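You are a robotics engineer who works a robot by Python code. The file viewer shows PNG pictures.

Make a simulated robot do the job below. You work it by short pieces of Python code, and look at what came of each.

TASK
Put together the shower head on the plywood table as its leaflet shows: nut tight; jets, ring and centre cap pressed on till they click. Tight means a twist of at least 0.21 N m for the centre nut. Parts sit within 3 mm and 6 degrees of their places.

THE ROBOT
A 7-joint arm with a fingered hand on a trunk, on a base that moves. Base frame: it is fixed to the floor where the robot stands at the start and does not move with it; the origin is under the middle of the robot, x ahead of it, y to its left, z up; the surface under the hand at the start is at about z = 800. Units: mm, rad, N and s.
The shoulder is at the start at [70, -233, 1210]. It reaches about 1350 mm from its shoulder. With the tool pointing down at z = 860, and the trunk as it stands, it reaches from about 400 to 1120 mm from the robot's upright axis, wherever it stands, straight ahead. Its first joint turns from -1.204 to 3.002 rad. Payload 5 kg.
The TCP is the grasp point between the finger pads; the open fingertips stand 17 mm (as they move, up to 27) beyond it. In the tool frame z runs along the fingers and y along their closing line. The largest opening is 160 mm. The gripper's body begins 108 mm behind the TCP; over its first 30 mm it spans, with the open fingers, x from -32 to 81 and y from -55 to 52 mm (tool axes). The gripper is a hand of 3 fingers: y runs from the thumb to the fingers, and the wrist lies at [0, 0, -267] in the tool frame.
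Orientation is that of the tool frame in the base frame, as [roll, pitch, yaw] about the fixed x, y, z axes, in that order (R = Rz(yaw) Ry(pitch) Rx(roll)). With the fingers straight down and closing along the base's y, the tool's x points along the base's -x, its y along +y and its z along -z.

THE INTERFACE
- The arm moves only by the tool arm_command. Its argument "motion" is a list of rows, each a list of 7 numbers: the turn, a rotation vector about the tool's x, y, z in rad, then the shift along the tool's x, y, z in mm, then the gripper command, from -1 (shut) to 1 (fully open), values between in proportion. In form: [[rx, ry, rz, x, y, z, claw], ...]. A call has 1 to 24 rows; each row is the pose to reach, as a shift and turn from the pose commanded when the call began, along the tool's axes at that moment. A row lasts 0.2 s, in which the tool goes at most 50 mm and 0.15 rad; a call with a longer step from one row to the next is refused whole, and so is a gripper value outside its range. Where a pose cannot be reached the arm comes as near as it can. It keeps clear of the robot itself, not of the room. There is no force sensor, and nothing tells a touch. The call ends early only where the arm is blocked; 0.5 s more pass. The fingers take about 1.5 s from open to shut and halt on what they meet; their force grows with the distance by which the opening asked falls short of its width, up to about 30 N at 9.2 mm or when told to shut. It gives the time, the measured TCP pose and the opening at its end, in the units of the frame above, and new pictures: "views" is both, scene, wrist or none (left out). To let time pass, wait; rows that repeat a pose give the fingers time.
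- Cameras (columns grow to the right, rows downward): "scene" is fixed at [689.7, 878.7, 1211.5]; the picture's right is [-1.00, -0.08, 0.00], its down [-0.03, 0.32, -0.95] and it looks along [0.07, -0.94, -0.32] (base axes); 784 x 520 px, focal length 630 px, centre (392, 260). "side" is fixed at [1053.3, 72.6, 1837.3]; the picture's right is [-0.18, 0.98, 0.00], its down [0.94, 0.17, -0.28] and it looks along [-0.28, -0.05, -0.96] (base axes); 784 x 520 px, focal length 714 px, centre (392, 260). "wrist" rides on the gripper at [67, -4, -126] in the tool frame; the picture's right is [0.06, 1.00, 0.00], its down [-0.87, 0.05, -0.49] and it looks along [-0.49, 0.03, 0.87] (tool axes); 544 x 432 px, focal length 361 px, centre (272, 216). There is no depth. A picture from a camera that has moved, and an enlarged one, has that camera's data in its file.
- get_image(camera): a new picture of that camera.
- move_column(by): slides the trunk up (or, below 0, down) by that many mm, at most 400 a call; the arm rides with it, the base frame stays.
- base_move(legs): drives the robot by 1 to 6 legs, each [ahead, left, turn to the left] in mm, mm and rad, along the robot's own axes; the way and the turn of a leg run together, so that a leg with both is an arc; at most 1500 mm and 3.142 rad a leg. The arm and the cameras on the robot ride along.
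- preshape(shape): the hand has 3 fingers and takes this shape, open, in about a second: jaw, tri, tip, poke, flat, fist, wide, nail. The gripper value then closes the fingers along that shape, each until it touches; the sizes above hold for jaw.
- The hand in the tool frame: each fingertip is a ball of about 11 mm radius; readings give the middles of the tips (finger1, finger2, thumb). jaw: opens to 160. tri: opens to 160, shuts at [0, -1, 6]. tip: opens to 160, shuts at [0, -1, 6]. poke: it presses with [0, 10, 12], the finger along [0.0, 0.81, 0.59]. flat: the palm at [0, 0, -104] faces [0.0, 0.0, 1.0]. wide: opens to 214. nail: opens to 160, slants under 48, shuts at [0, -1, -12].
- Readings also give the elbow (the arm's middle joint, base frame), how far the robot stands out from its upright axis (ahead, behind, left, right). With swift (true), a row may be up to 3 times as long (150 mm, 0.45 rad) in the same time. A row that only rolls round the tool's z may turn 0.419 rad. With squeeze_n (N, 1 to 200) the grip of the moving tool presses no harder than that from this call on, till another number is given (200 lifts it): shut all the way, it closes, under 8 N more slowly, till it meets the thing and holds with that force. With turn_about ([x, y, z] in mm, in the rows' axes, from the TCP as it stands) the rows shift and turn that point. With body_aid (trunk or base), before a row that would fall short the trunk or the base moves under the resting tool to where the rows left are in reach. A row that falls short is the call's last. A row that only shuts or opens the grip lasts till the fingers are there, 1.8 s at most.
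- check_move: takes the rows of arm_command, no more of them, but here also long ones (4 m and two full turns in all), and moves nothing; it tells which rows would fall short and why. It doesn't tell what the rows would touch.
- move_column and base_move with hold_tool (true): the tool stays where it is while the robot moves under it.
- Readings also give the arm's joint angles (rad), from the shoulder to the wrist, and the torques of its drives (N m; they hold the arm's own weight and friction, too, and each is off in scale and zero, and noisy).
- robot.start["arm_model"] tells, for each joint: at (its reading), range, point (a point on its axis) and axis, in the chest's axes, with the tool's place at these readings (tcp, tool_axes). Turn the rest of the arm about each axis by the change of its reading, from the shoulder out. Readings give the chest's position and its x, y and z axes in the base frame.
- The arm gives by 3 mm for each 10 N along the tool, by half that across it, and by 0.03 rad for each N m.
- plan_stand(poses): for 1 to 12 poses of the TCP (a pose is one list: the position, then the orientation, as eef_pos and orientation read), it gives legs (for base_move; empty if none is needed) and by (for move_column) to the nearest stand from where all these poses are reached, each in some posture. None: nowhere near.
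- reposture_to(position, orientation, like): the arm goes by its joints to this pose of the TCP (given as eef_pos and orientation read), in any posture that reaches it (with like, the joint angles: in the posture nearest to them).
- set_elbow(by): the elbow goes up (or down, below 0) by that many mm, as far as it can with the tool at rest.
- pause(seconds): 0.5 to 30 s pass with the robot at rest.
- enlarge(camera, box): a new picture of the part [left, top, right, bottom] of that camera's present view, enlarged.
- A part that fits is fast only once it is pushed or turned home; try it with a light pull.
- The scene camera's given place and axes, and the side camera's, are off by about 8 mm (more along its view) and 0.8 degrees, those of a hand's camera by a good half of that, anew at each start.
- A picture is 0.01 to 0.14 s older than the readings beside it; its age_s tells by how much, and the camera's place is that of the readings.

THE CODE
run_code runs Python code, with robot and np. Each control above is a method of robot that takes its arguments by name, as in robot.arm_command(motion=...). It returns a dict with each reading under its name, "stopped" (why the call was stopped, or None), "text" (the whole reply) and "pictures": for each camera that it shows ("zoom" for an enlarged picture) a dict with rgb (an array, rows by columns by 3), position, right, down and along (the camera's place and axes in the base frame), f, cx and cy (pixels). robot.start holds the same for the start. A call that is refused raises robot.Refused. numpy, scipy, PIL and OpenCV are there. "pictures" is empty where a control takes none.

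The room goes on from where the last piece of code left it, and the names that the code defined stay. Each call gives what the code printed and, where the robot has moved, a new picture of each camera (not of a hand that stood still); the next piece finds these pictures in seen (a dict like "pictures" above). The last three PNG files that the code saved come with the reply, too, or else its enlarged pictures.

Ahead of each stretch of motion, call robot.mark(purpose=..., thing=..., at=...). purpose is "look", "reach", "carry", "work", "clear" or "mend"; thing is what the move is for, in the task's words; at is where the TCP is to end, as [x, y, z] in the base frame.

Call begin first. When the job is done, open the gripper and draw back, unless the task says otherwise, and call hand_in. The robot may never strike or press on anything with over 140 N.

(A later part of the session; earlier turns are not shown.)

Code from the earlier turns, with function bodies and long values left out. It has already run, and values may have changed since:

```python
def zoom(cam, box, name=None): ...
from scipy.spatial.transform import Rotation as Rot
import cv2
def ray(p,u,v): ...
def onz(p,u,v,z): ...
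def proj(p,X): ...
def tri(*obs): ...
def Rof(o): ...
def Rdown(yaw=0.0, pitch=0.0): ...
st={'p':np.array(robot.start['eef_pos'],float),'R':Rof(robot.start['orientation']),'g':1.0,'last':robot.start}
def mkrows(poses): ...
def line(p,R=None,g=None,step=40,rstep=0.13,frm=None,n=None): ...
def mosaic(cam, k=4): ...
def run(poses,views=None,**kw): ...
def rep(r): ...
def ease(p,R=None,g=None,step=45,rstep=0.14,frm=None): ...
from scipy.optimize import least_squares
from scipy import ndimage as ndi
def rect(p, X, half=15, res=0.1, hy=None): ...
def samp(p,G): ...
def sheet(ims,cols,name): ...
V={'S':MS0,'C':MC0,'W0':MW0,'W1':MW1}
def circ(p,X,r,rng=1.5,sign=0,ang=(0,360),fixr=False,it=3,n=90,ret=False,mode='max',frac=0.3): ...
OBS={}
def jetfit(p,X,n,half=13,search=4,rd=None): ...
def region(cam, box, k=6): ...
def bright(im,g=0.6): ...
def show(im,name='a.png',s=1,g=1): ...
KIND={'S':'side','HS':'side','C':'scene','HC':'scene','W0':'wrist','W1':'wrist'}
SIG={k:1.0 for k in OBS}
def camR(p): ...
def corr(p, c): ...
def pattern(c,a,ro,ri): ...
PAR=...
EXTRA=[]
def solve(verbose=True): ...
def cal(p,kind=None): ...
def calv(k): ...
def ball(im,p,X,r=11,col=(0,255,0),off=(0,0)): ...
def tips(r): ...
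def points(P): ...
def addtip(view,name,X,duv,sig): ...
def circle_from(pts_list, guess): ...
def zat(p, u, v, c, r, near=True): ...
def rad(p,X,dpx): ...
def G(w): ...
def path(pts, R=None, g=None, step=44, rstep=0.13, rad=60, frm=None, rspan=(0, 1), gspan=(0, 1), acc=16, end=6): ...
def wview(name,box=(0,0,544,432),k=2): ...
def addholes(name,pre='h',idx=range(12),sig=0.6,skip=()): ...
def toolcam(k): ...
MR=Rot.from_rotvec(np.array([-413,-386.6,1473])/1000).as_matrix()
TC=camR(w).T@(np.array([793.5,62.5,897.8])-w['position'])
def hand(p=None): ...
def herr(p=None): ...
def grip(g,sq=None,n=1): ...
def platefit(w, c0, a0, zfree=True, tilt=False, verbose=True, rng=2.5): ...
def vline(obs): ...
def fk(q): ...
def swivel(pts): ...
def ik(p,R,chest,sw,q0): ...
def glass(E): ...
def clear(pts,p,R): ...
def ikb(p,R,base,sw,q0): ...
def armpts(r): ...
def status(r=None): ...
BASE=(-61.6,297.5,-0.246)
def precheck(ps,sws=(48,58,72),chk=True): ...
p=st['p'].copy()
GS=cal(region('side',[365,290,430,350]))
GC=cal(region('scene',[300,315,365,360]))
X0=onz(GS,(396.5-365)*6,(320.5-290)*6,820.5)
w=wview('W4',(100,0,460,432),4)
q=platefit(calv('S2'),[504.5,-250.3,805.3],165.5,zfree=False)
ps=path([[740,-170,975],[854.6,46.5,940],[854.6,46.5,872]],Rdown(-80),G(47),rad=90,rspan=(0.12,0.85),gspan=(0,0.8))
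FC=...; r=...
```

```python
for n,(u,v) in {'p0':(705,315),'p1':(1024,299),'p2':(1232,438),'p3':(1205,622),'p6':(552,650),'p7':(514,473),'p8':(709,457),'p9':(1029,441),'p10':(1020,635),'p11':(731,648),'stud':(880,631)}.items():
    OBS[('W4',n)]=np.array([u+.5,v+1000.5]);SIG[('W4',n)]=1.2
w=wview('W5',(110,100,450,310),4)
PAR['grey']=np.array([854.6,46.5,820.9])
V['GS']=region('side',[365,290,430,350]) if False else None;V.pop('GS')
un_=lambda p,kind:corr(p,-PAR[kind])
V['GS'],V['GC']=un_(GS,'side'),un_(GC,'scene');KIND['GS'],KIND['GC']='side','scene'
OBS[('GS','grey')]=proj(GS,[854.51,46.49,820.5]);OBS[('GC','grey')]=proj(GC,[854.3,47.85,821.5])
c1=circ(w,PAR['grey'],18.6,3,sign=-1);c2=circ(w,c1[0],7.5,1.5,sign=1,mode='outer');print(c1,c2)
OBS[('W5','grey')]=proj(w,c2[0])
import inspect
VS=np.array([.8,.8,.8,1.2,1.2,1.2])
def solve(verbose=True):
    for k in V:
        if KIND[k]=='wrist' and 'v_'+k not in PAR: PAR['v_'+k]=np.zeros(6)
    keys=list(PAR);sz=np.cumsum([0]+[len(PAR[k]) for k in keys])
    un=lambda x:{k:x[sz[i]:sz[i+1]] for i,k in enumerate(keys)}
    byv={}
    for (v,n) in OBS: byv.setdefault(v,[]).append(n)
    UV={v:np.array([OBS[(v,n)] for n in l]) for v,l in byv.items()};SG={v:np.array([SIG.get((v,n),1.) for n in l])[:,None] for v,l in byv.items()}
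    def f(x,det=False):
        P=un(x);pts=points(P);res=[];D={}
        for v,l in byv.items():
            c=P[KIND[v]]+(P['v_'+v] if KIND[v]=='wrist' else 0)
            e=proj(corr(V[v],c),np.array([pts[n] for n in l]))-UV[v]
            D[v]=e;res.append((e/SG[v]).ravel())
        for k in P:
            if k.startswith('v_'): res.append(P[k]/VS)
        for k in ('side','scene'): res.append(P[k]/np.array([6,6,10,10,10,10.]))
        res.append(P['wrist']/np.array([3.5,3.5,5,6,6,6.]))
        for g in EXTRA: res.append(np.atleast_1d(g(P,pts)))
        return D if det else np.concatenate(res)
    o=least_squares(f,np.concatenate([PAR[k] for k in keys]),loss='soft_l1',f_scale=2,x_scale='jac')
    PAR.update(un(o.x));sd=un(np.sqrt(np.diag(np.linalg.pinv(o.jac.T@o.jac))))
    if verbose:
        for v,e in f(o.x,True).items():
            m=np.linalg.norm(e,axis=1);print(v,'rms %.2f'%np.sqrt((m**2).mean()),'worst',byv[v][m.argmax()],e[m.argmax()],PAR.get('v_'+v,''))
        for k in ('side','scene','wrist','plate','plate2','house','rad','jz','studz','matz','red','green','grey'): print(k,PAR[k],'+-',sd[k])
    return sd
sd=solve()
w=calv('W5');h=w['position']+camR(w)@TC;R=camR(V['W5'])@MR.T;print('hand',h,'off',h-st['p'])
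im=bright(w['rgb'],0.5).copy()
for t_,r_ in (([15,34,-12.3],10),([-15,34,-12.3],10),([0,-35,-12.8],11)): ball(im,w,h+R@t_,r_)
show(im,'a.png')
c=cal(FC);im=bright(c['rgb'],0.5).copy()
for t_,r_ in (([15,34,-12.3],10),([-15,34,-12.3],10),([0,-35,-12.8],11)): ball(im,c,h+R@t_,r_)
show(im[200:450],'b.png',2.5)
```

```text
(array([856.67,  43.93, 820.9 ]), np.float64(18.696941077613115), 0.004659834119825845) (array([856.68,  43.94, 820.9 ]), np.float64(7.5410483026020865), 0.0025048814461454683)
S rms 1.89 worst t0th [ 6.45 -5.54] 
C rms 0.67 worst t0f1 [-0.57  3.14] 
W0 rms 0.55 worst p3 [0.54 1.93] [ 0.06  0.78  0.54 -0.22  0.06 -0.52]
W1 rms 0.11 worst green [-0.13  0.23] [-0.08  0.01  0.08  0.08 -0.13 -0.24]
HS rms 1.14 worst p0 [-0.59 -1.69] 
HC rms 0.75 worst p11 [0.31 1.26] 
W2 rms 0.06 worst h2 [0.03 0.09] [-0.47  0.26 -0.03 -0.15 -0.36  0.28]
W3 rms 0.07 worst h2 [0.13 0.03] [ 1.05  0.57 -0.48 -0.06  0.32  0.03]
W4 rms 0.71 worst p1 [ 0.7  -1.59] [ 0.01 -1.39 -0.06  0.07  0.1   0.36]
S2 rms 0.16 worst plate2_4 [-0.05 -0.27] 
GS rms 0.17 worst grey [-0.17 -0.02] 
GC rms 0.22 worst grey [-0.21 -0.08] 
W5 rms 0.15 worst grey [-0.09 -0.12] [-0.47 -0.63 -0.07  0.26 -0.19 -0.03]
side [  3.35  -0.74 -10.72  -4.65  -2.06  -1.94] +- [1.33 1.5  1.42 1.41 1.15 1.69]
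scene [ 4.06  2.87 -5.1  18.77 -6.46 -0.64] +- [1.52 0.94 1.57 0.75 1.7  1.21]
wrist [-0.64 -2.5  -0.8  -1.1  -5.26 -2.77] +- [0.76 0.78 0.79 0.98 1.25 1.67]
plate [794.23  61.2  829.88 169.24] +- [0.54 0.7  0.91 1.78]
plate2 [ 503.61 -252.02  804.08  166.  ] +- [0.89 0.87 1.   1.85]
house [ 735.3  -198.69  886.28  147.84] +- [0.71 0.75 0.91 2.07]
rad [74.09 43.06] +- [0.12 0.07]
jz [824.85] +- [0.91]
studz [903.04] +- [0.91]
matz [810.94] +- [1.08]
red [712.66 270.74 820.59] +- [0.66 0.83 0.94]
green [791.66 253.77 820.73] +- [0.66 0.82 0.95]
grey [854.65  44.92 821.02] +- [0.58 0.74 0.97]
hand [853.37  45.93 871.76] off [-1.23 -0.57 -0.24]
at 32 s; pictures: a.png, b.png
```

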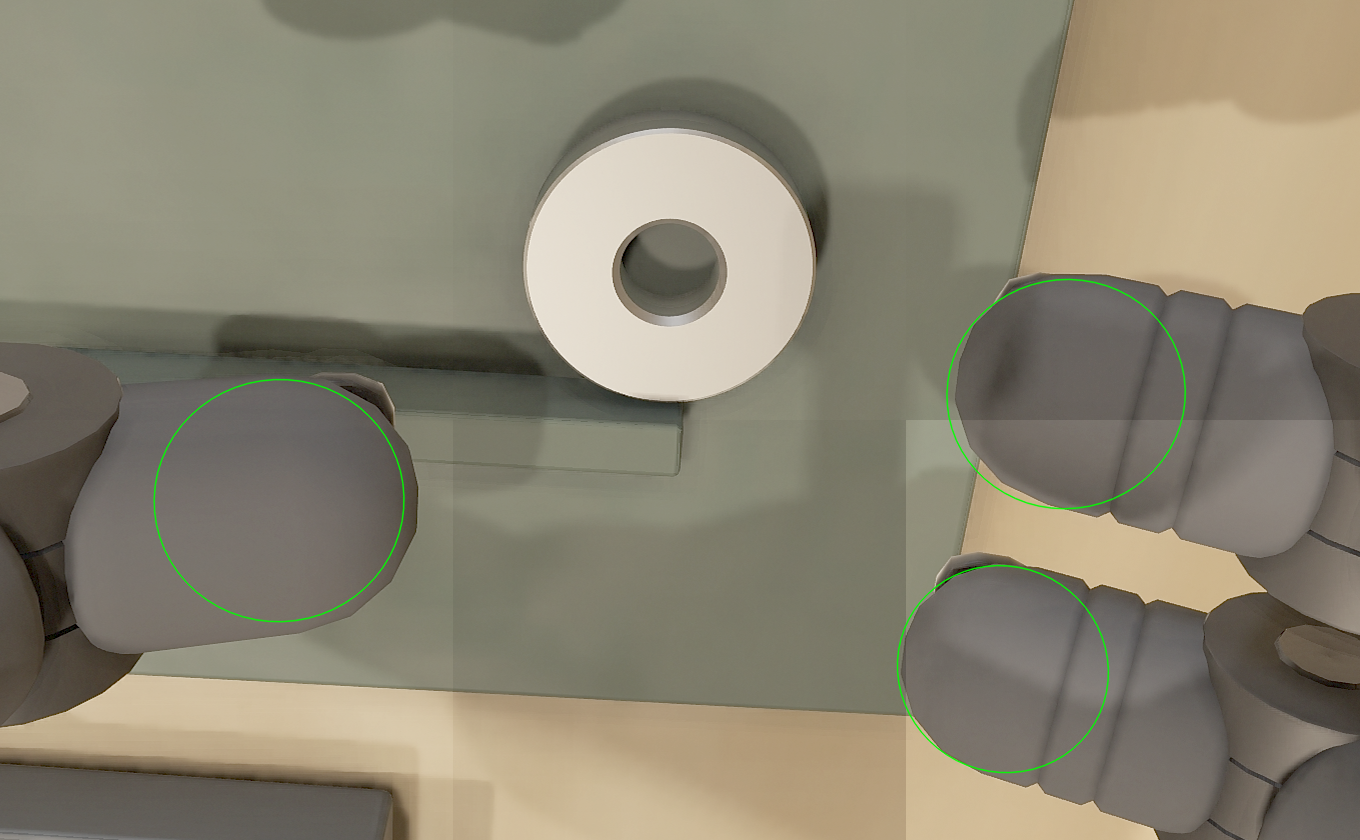

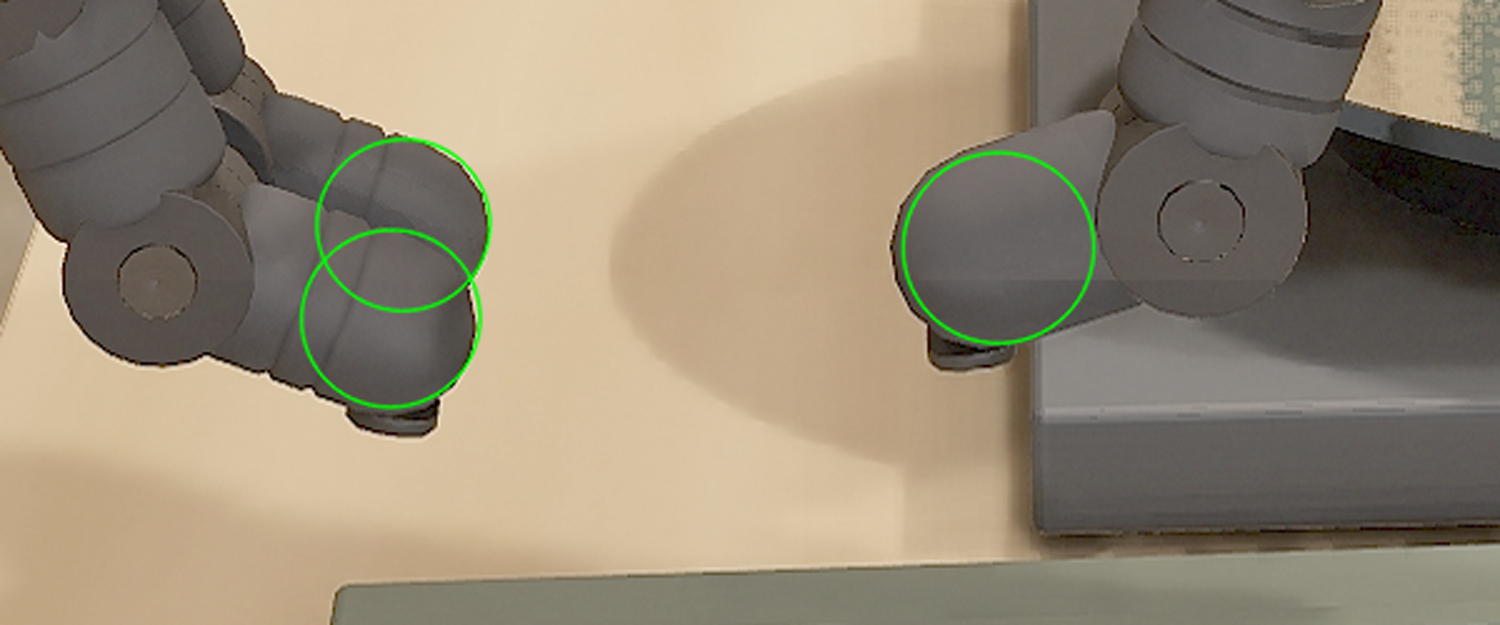

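```python
TC=TC+MR.T@np.array([0,0.7,0])
def hv(w):
    return w['position']+camR(w)@TC, camR(w)@Rot.from_rotvec(PAR['wrist'][3:]/1000).as_matrix().T@MR.T
h,R=hv(calv('W5'));off=h-st['p'];print(off)
tgt=np.r_[PAR['grey'][:2],810.4]-st['R']@[0,2.0,0]
robot.mark(purpose='reach',thing='grey washer',at=tgt.tolist())
tq0=np.array(st['last']['joint torques'])
r=run(path([tgt-off],acc=12,end=3));h,R=herr();print(r['fingertips'],np.array(r['joint torques'])-tq0)
FC=region('scene',[270,290,390,365],6);show(FC,'a.png',1.5,0.6)
```

```text
[-0.54 -0.45 -0.25]
t 33.3 pos [850.4, 45.0, 811.4] err [-2.82 -0.02  0.75] rerr(mrad) [-0.71 -1.74 -2.33] w 48.0
hand [851.67  44.02 810.65] off cmd [-1.56 -1.    0.01] rot [ 2.48 -1.32 -1.39]
[[15.1, 34.0, -12.5], [-14.7, 33.5, -12.3], [-0.4, -35.0, -13.0]] [ 0.75 -0.32  0.23 -1.54  0.15 -0.18  0.18]
at 33 s; pictures: scene, wrist, side, a.png
```

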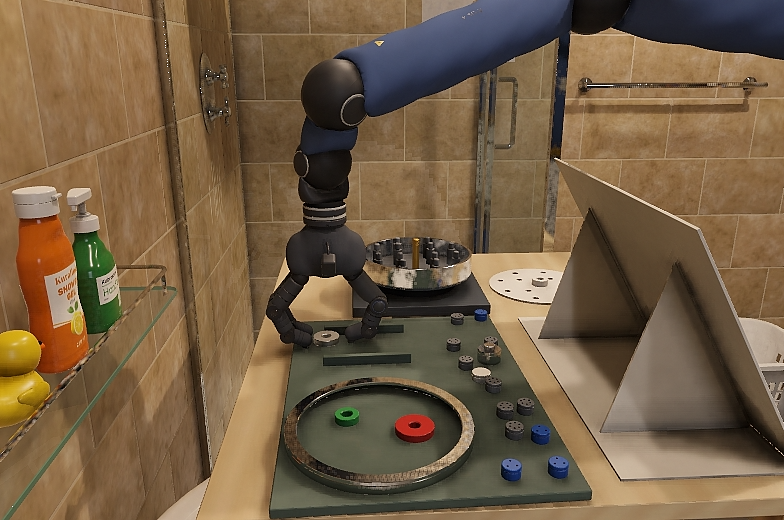

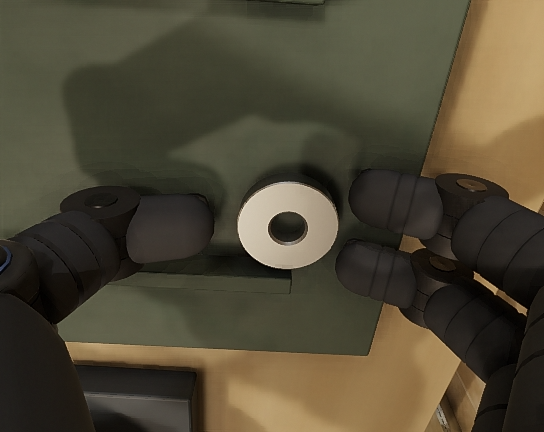

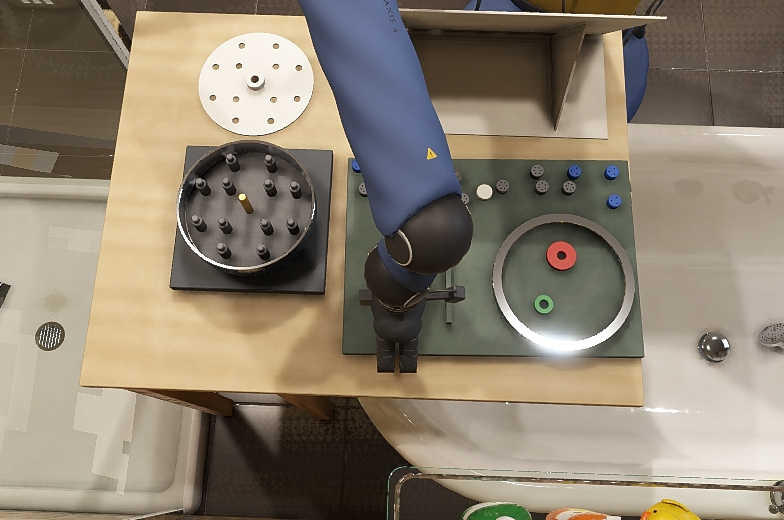

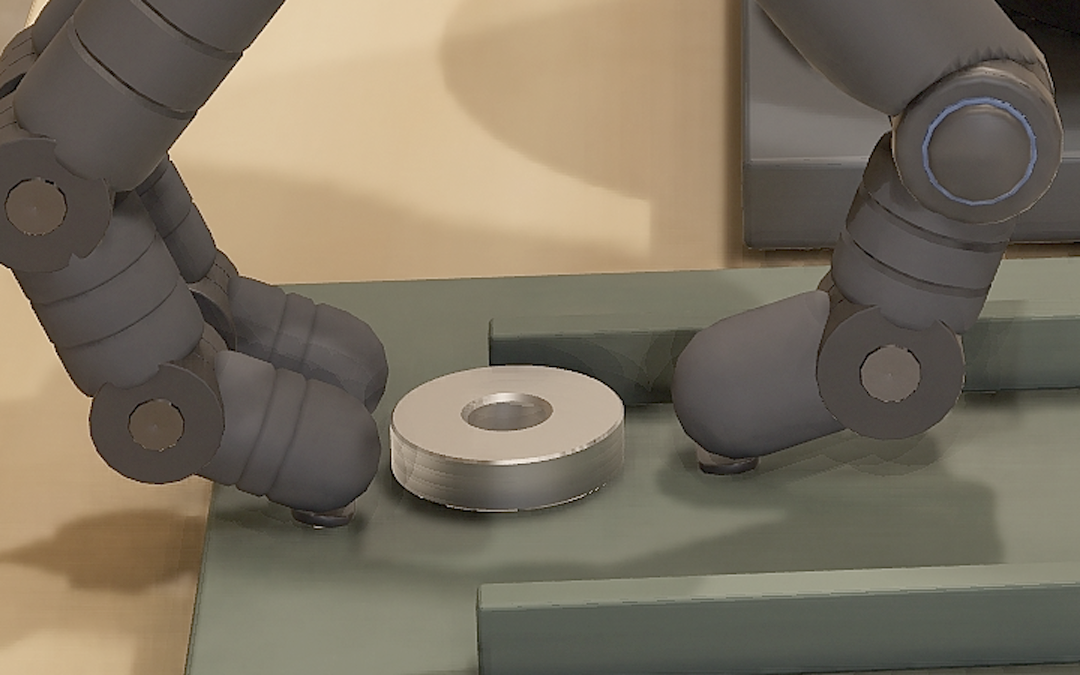

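```python
def loc(w,X0,r0,rng=2.5,**kw):
    # place of a level circle of known radius from one picture
    X=np.array(X0,float)
    for i in range(2):
        c,r_,e=circ(w,X,r0,rng if i==0 else 0.8,it=3,**kw)
        X=w['position']+(c-w['position'])*r0/r_
    return X,e
def wz(box=(200,130,370,290),k=3): return cal(region('wrist',box,k))
def intool(w,X):
    h,R=hv(w);return R.T@(X-h)
w=wz();X,e=loc(w,PAR['grey'],18.62,sign=-1);print('washer in tool',intool(w,X),e)
d=intool(w,X)
p=st['p']+st['R']@[d[0],d[1]-2,0]+[0,0,-1.2]
r=run([(p,st['R'],st['g']),(p,st['R'],-1)],squeeze_n=7);print(r['fingertips'],np.array(r['joint torques'])-tq0)
w=wz();X,e=loc(w,hv(w)[0]+st['R']@[0,2,d[2]],7.51,sign=1,mode='outer');print('washer in tool',intool(w,X),e)
FC=region('scene',[270,290,390,365],6);show(FC,'a.png',1.5,0.6)
```

```text
washer in tool [ -0.55   3.74 -10.53] 0.004688737076264715
t 34.1 pos [853.2, 46.0, 809.8] err [-1.84  1.22  0.35] rerr(mrad) [-0.71 -1.74 -2.33] w 37.0
[[14.8, 26.9, -11.5], [-15.0, 26.7, -12.3], [0.3, -29.1, -12.8]] [-0.45 -0.8  -0.65 -1.33  0.34 -0.18  0.26]
washer in tool [ -0.46   1.36 -11.09] 0.0031488731031457107
at 34 s; pictures: scene, wrist, side, a.png
```

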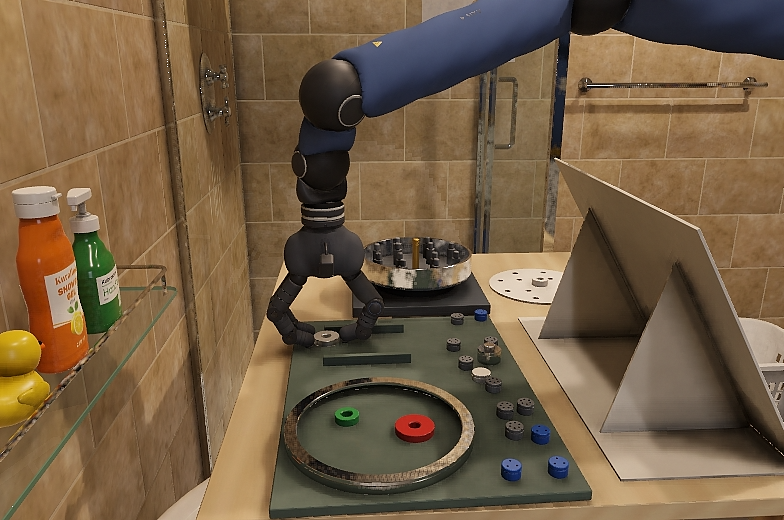

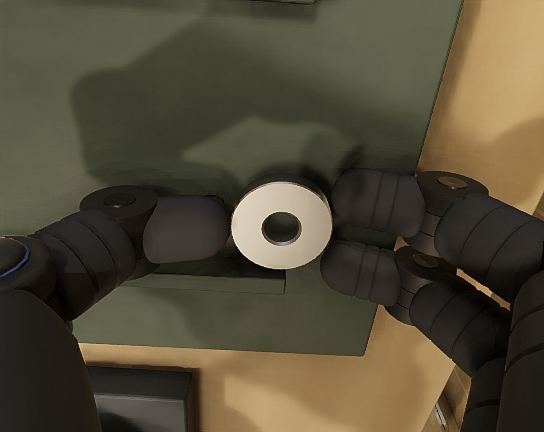

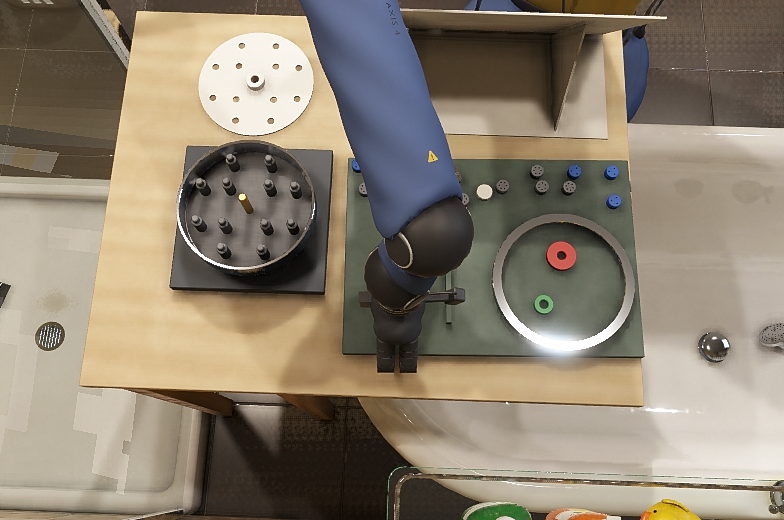

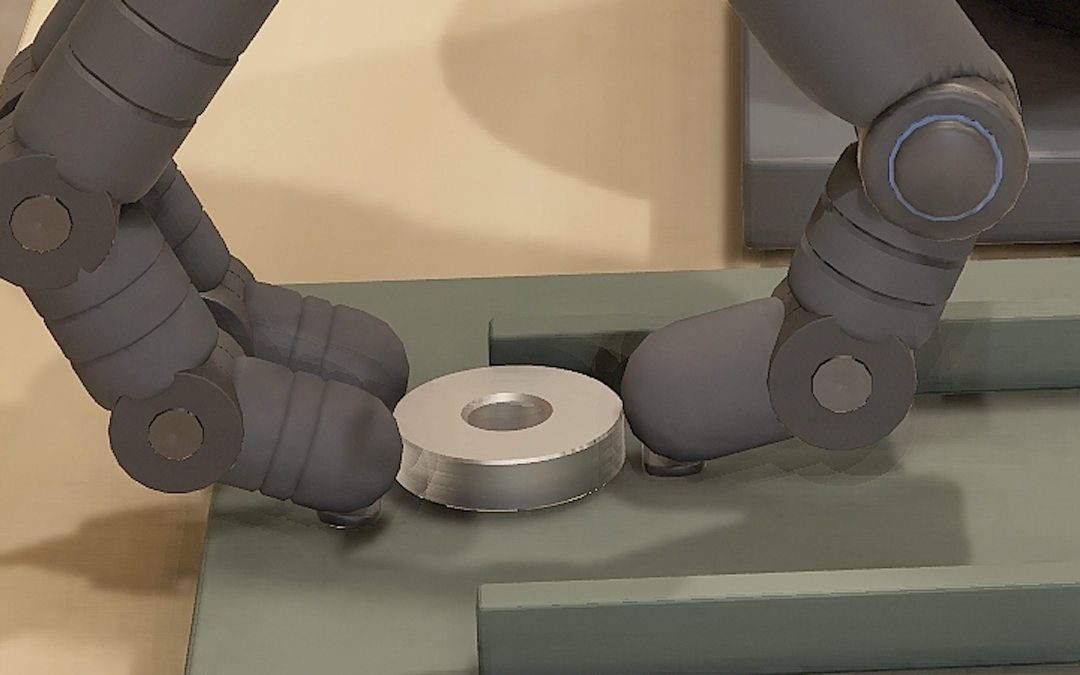

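```python
robot.mark(purpose='carry',thing='grey washer',at=[735,-199,930])
r=run(line(st['p']+[0,0,24],step=8));print(r['fingertips'])
w=wz();X,e=loc(w,hv(w)[0]+st['R']@[-0.5,1.4,-11],7.51,sign=1,mode='outer');print('washer in tool',intool(w,X),e)
FC=region('scene',[270,275,390,350],6);show(FC,'a.png',1.5,0.6)
```

```text
t 35.3 pos [854.3, 46.5, 834.1] err [-0.74  1.72  0.65] rerr(mrad) [-0.37 -3.71 -2.33] w 13.6
[[14.5, 14.9, -12.3], [-14.2, 15.4, -12.5], [-0.4, -20.4, -13.0]]
washer in tool [ 26.11  -1.8  -54.31] 0.25851781782967453
at 35 s; pictures: scene, wrist, side, a.png
```

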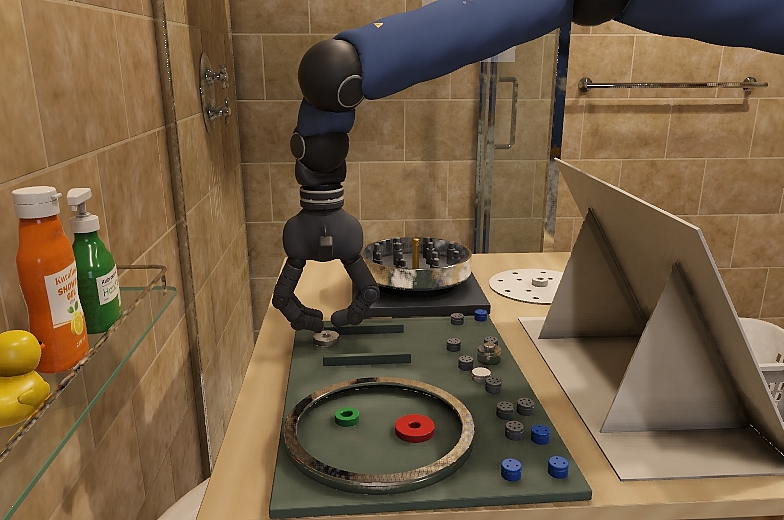

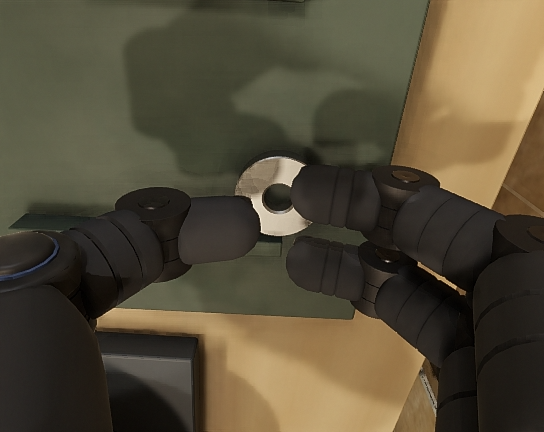

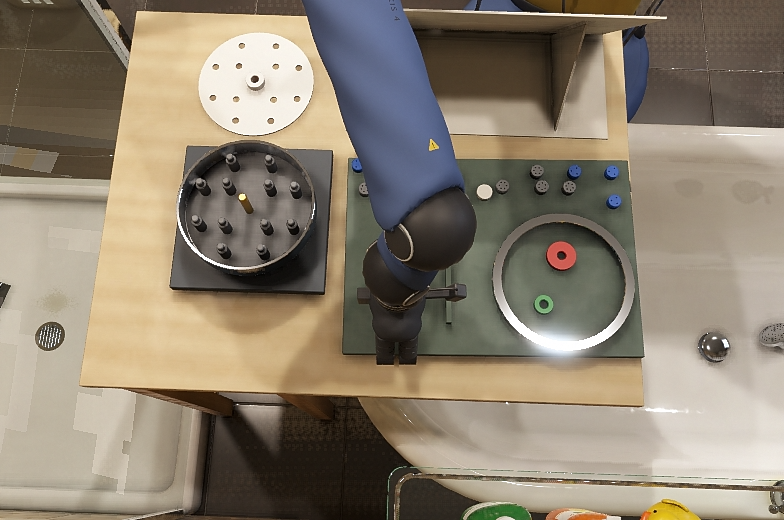

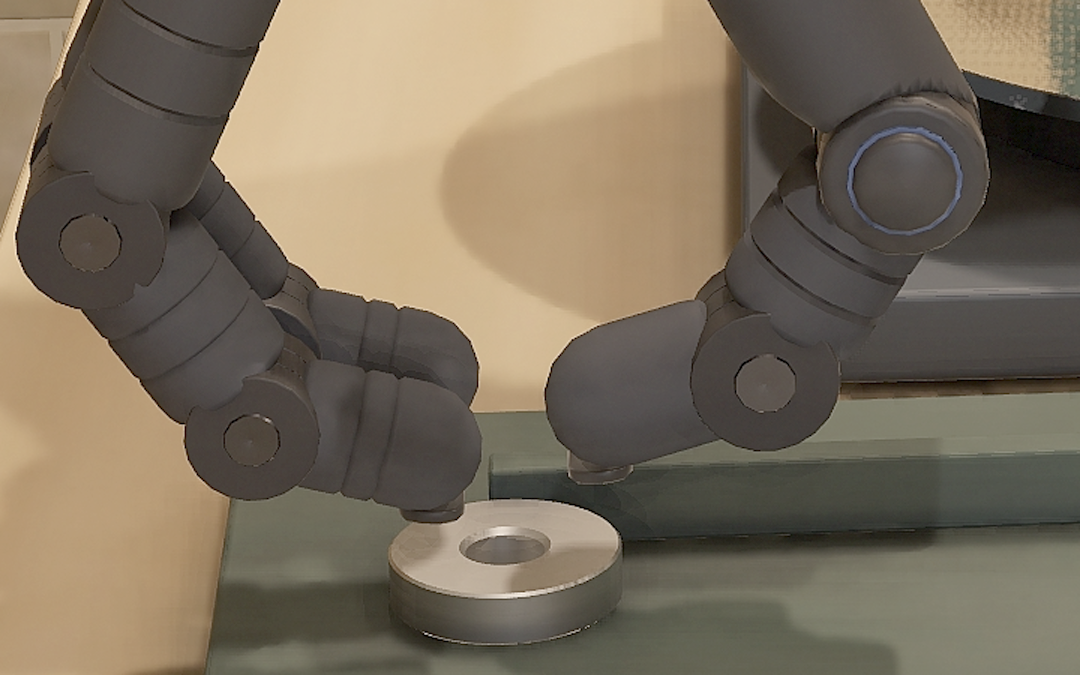

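```python
r0=robot.get_image(camera='wrist');print({k:v for k,v in r0.items() if k in('clock','grip_width','fingertips')})
c=circ(cal(FC),PAR['grey'],18.6,2.5);print(c, PAR['grey'])
robot.mark(purpose='mend',thing='grey washer',at=[853,45,810])
p=st['p'].copy();pg=p+[0.3,0,-24.6]
r=run([(p,st['R'],G(47))]+path([pg],frm=(p,st['R'],G(47)),acc=10,end=3),squeeze_n=10);print(r['fingertips'],np.array(r['joint torques'])-tq0)
w=wz();X,e=loc(w,hv(w)[0]+st['R']@[-0.5,1.4,-11],18.62,sign=-1);print('washer in tool',intool(w,X),e)
r=grip(-1,10);print(r['fingertips'],np.array(r['joint torques'])-tq0)
w=wz();X,e=loc(w,hv(w)[0]+st['R']@[-0.5,1.4,-11],7.51,sign=1,mode='outer');print('washer in tool',intool(w,X),e)
FC=region('scene',[270,290,390,365],6);show(FC,'a.png',1.5,0.6)
```

```text
{}
(array([854.89,  44.85, 821.02]), np.float64(18.5329352104141), 0.05459219917793057) [854.65  44.92 821.02]
t 37.3 pos [855.4, 45.6, 811.6] err [0.06 0.82 2.75] rerr(mrad) [-0.37 -3.71 -2.33] w 47.9
[[14.8, 34.4, -12.2], [-15.1, 33.6, -12.4], [-0.2, -34.4, -12.7]] [-2.29  0.24 -0.8   0.58  0.02  0.03 -0.03]
washer in tool [ -0.12  -0.4  -10.06] 0.0033180705456903326
t 38.4 pos [855.4, 45.6, 811.2] err [0.06 0.82 2.35] rerr(mrad) [-0.37 -3.71 -2.33] w 30.0
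[[15.7, 22.2, -12.3], [-15.1, 24.7, -12.0], [0.0, -29.3, -12.5]] [-0.91  0.67 -0.05  1.32 -0.08  0.09  0.2 ]
washer in tool [ -0.07   0.34 -10.62] 0.0010147516419154456
at 38 s; pictures: scene, wrist, side, a.png
```

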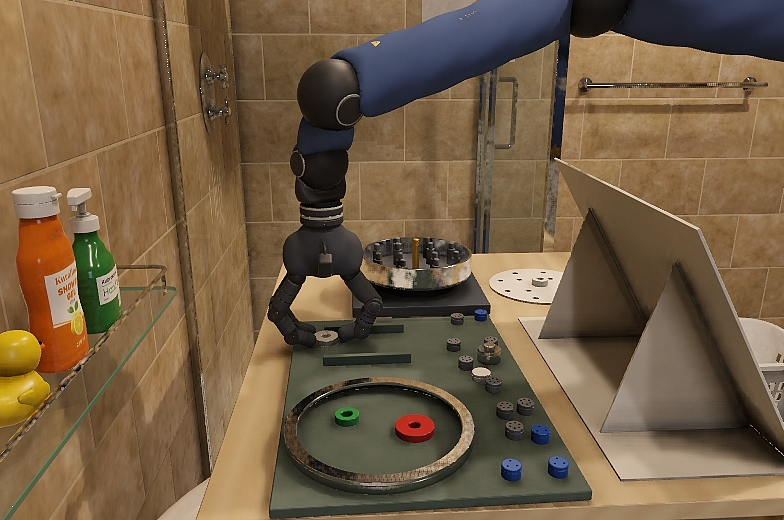

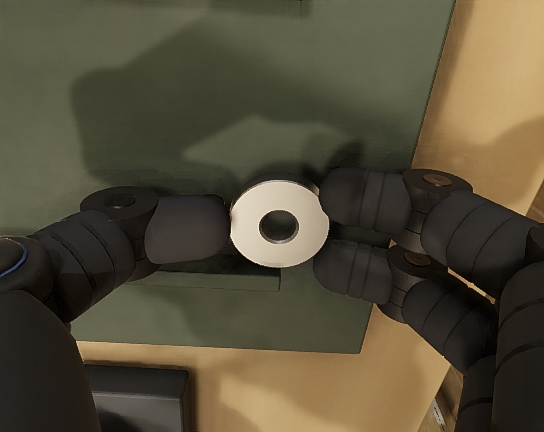

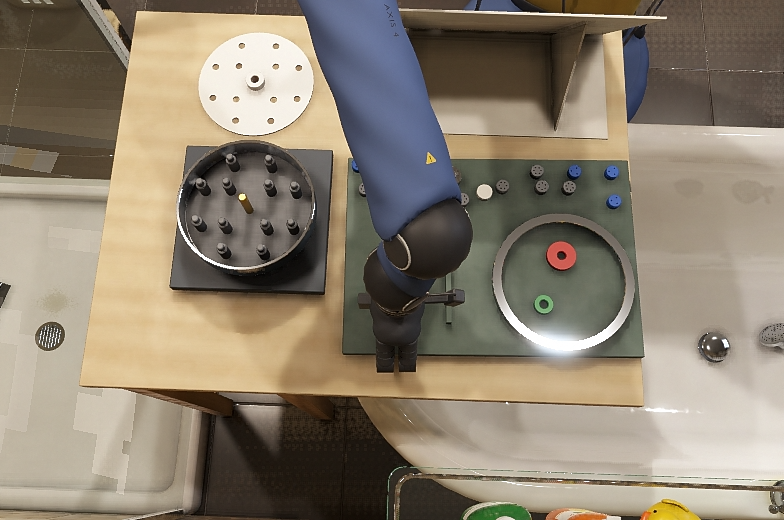

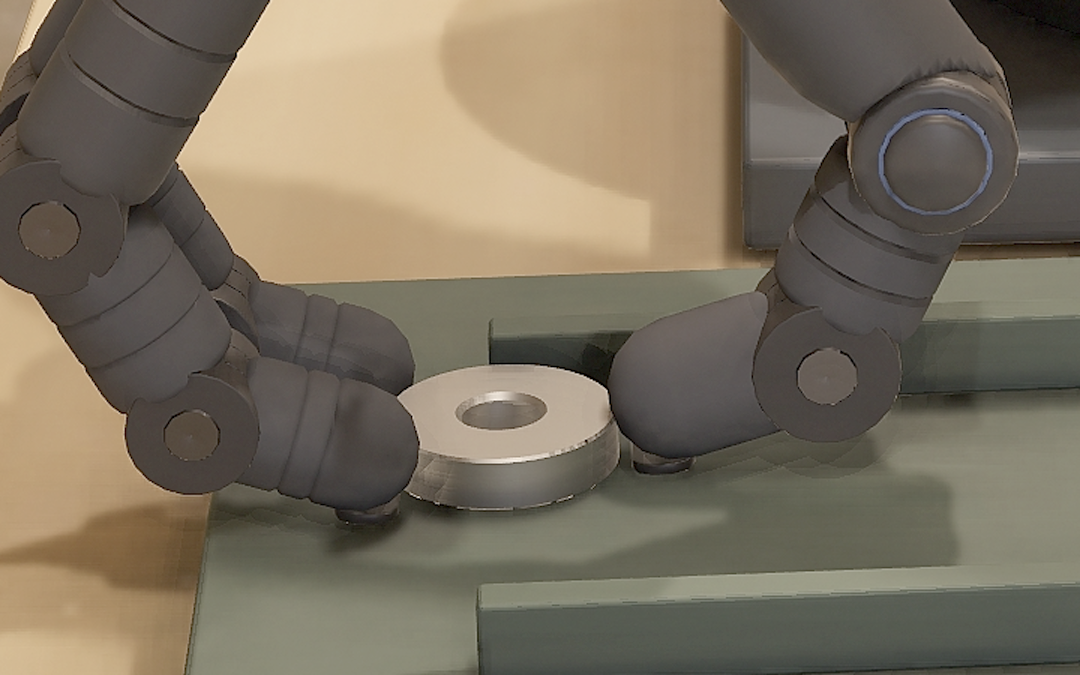

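```python
robot.mark(purpose='carry',thing='grey washer',at=[735,-199,930])
p=st['p'].copy()
r=run([(p+[0,0,z],st['R'],-1) for z in (4,11,19,26)]);print(r['fingertips'])
w=wz();X,e=loc(w,hv(w)[0]+st['R']@[-0.1,0.4,-10],7.51,sign=1,mode='outer');print('washer in tool',intool(w,X),e)
FC=region('scene',[270,275,390,350],6);show(FC,'a.png',1.5,0.6)
```

```text
t 39.6 pos [855.4, 45.4, 836.1] err [0.06 0.62 1.25] rerr(mrad) [-0.37 -3.71 -2.33] w 27.4
[[14.4, 23.8, -11.2], [-15.4, 23.3, -11.4], [0.6, -26.2, -13.6]]
washer in tool [-1.99  1.44 -6.23] 0.20332745636028138
at 40 s; pictures: scene, wrist, side, a.png
```

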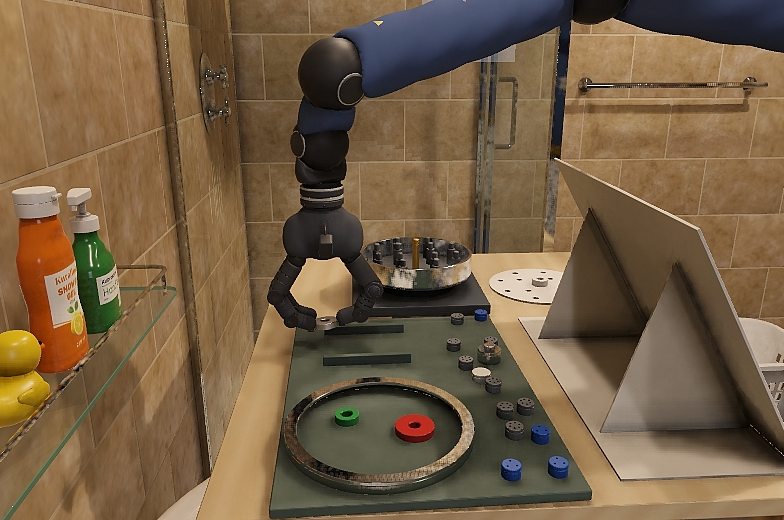

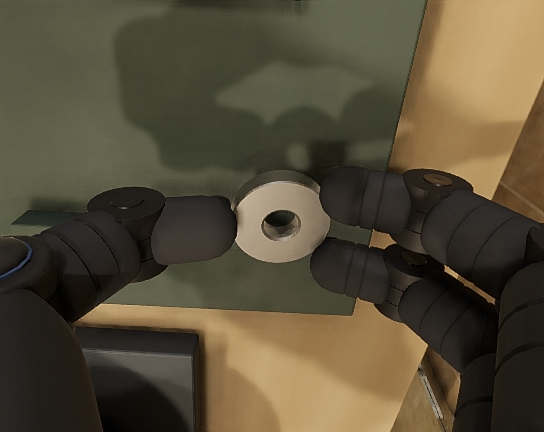

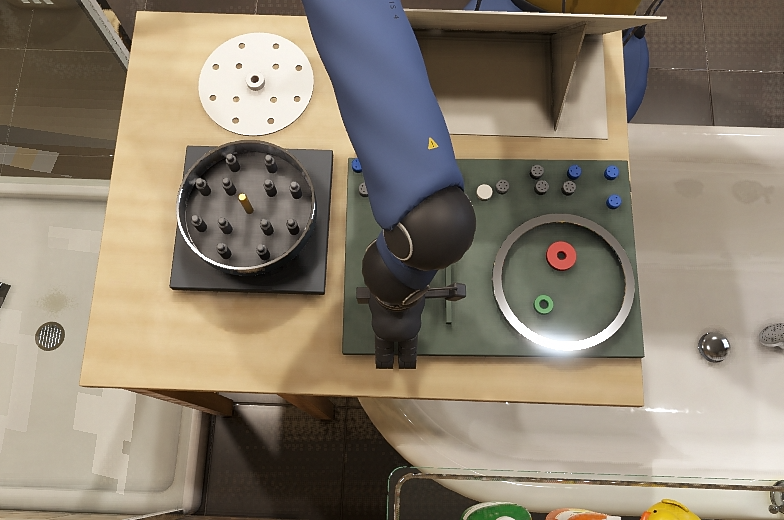

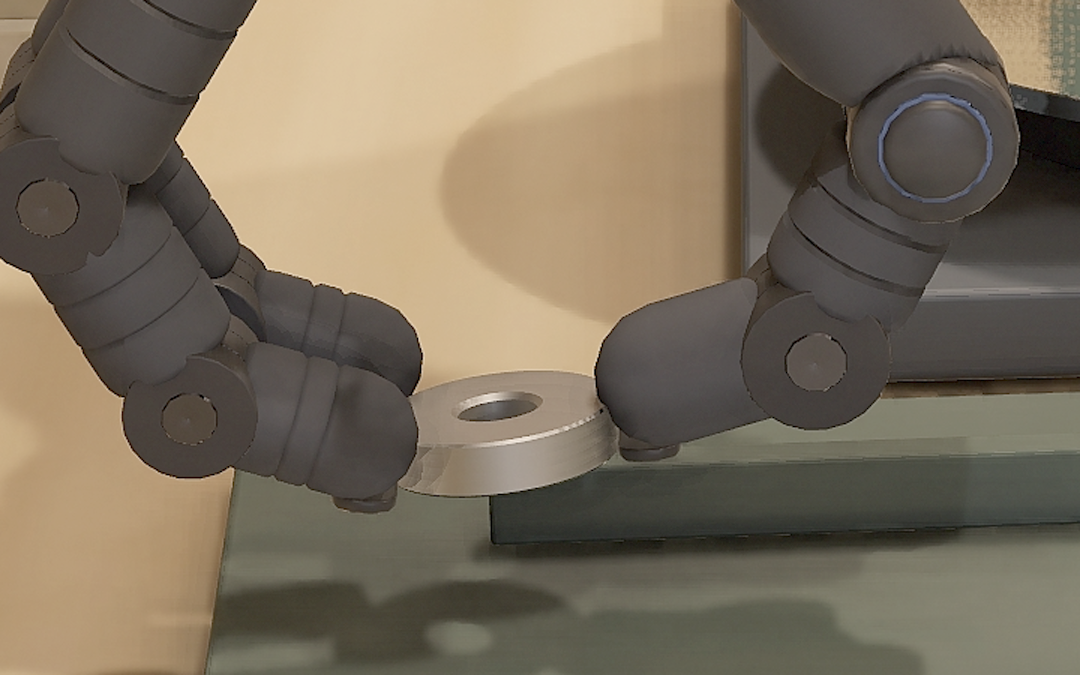

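```python
def ringfit(w,c0,n0,circles,rng=2.0,its=5,n=120,draw=None,prior=None):
    # pose (centre, normal) of coaxial circles [(radius, depth below top, sign, mode, (a0,a1))] in one picture
    c=np.array(c0,float);nn=np.array(n0,float);nn/=np.linalg.norm(nn)
    def frame(nn):
        a=w['position']-c;a=a-nn*(a@nn);a/=np.linalg.norm(a);return a,np.cross(nn,a)   # angle 0 faces the camera
    for it in range(its):
        a,b=frame(nn);obs=[]
        for r0,dz,sign,mode,ang in circles:
            th=np.radians(np.linspace(*ang,n,endpoint=False));rr=np.arange(r0-rng,r0+rng,0.04)
            Gp=c-nn*dz+(np.cos(th)[:,None,None]*a+np.sin(th)[:,None,None]*b)*rr[None,:,None]
            d=ndi.gaussian_filter1d(np.log(samp(w,Gp)+15),3,axis=1,order=1,mode='nearest')
            s=np.linalg.norm(d,axis=-1) if sign==0 else sign*d.sum(-1);j=s.argmax(1)
            if mode!='max':
                for i in range(n):
                    pk=np.where((s[i,1:-1]>=s[i,:-2])&(s[i,1:-1]>s[i,2:])&(s[i,1:-1]>0.3*s[i].max()))[0]+1
                    if len(pk): j[i]=pk[-1] if mode=='outer' else pk[0]
            D=Gp[np.arange(n),j]-w['position'];obs.append((r0,dz,D))
        def un(x):
            m=nn+a*x[3]/30+b*x[4]/30;return c+x[:3],m/np.linalg.norm(m)
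        def f(x):
            cc,m=un(x);o=[]
            for r0,dz,D in obs:
                c2=cc-m*dz;t=((c2-w['position'])@m)/(D@m);o.append(np.linalg.norm(w['position']+D*t[:,None]-c2,axis=1)-r0)
            if prior is not None: o.append((m-prior[0])/prior[1]*0.1)
            return np.concatenate(o)
        o=least_squares(f,np.zeros(5),loss='cauchy',f_scale=max(0.05,rng*0.12));c,nn=un(o.x);rng=max(0.45,rng*0.62)
    if draw is not None:
        a,b=frame(nn)
        for r0,dz,*_,ang in circles:
            th=np.radians(np.linspace(*ang,90));uv=proj(w,c-nn*dz+r0*(np.cos(th)[:,None]*a+np.sin(th)[:,None]*b))-0.5
            for u in uv[::2]: cv2.circle(draw,tuple(np.round(u*16).astype(int)),16,(0,255,0),-1,cv2.LINE_AA,4)
    return c,nn,float(np.median(abs(o.fun)))
w=wz((220,155,345,280),6);h,R=hv(w)
im=bright(w['rgb'],0.7).copy()
res=[]
for n0 in ([0.17,0.1,-1],[-0.17,0.1,-1],[-0.17,-0.1,-1],[0.17,-0.1,-1],[0,0,-1]):
    c,nn,e=ringfit(w,h+R@[-1,1.2,-8],R@n0,[(18.62,0,0,'max',(-180,180)),(7.51,0,0,'outer',(-180,180))],its=7)
    print(R.T@(c-h),R.T@nn*100,round(e,3));res.append((e,c,nn))
e,c,nn=min(res,key=lambda t:t[0])
ringfit(w,c,nn,[(18.62,0,0,'max',(-180,180)),(7.51,0,0,'outer',(-180,180))],rng=0.5,its=1,draw=im)
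cc=cal(FC);im2=bright(cc['rgb'],0.7).copy()
c2,n2,e2=ringfit(cc,c,nn,[(18.62,0,0,'max',(-180,180)),(7.51,0,0,'outer',(-180,180))],its=6,draw=im2);print('scene',R.T@(c2-h),R.T@n2*100,e2)
sheet([im,cv2.resize(im2[180:400,200:480],None,fx=3,fy=3)],2,'a.png')
```

```text
[-0.09  1.24 -9.33] [ -9.87   8.99 -99.11] 0.027
[-0.1   1.24 -9.31] [ -9.85   8.98 -99.11] 0.027
[-0.11  1.24 -9.31] [ -9.86   8.95 -99.11] 0.027
[-0.11  1.24 -9.3 ] [ -9.83   8.96 -99.11] 0.028
[-0.11  1.24 -9.29] [ -9.84   8.97 -99.11] 0.028
scene [ 17.89   0.6  -15.97] [ -9.06   5.26 -99.45] 0.15940559576740476
at 40 s; pictures: a.png
```

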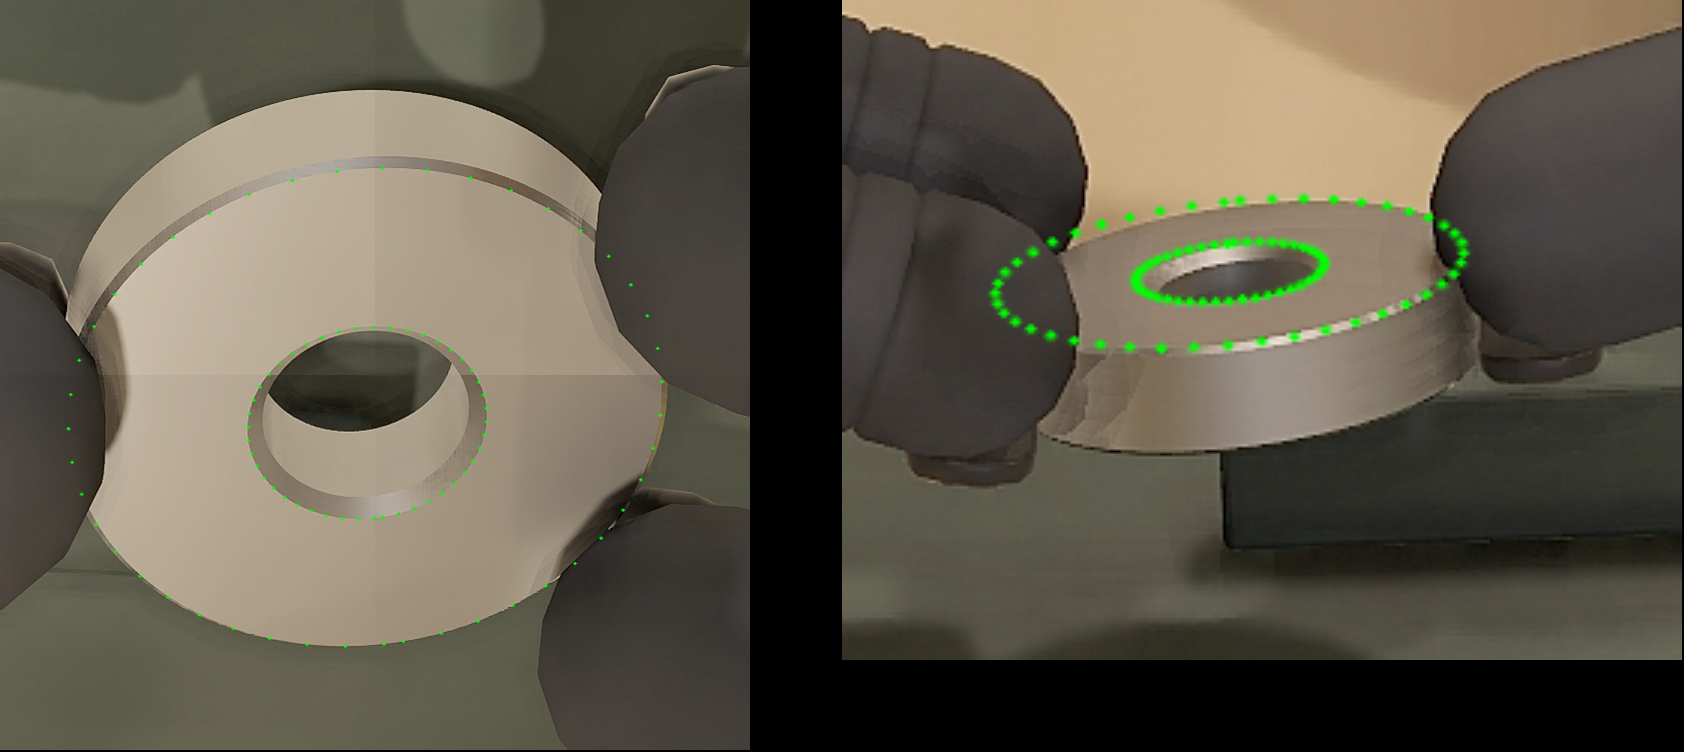

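```python
def level(Rn,nt):
    # hand orientation nearest to Rn that turns the tool-frame normal nt straight up
    v=Rn@nt;ax=np.cross(v,[0,0,1.]);s=np.linalg.norm(ax)
    return Rot.from_rotvec(ax/max(s,1e-9)*np.arctan2(s,v[2])).as_matrix()@Rn
ct,nt=R.T@(c-h),R.T@nn
Rg=level(Rdown(-81.5),nt);HOU=PAR['house'][:2].copy()
tgt=np.r_[HOU,903+9.3+9]-Rg@ct
p=st['p'].copy()
ps=path([[p[0],p[1],945],[tgt[0],tgt[1],945],tgt],Rg,rad=70,acc=10,end=4,step=36,rspan=(0.15,0.85))
if precheck(ps):
    robot.mark(purpose='carry',thing='grey washer',at=tgt.tolist())
    r=run(ps);status();print(r['fingertips'])
    w=cal(region('wrist',(90,0,470,300),4));h,R=hv(w);im=bright(w['rgb'],0.6).copy()
    c,nn,e=ringfit(w,h+R@ct,R@nt,[(18.62,0,0,'max',(-180,180)),(7.51,0,0,'outer',(-180,180))],its=7,draw=im);print(R.T@(c-h),R.T@nn*100,nn*100,round(e,3))
    show(im,'a.png')
```

```text
14 rows; min clear glass/board [[160.0, 167.0], [136.0, 148.0], [114.0, 113.0]] every row is in reach
t 43.4 pos [736.9, -201.0, 913.5] err [ 1.87 -1.42  1.56] rerr(mrad) [-0.27  0.79  2.24] w 26.4
swivel 62 elbow [317.6, -332.5, 1395.1] clear glass 126 board 167 q [2.002, 0.588, -2.171, 1.559, -1.197, 0.223, 2.108]
[[14.7, 22.6, -10.6], [-14.8, 23.7, -11.0], [0.5, -27.0, -12.3]]
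[-0.36  0.72 -8.7 ] [ -9.28   6.53 -99.35] [-2.28  0.12 99.97] 0.011
at 43 s; pictures: scene, wrist, side, a.png
```

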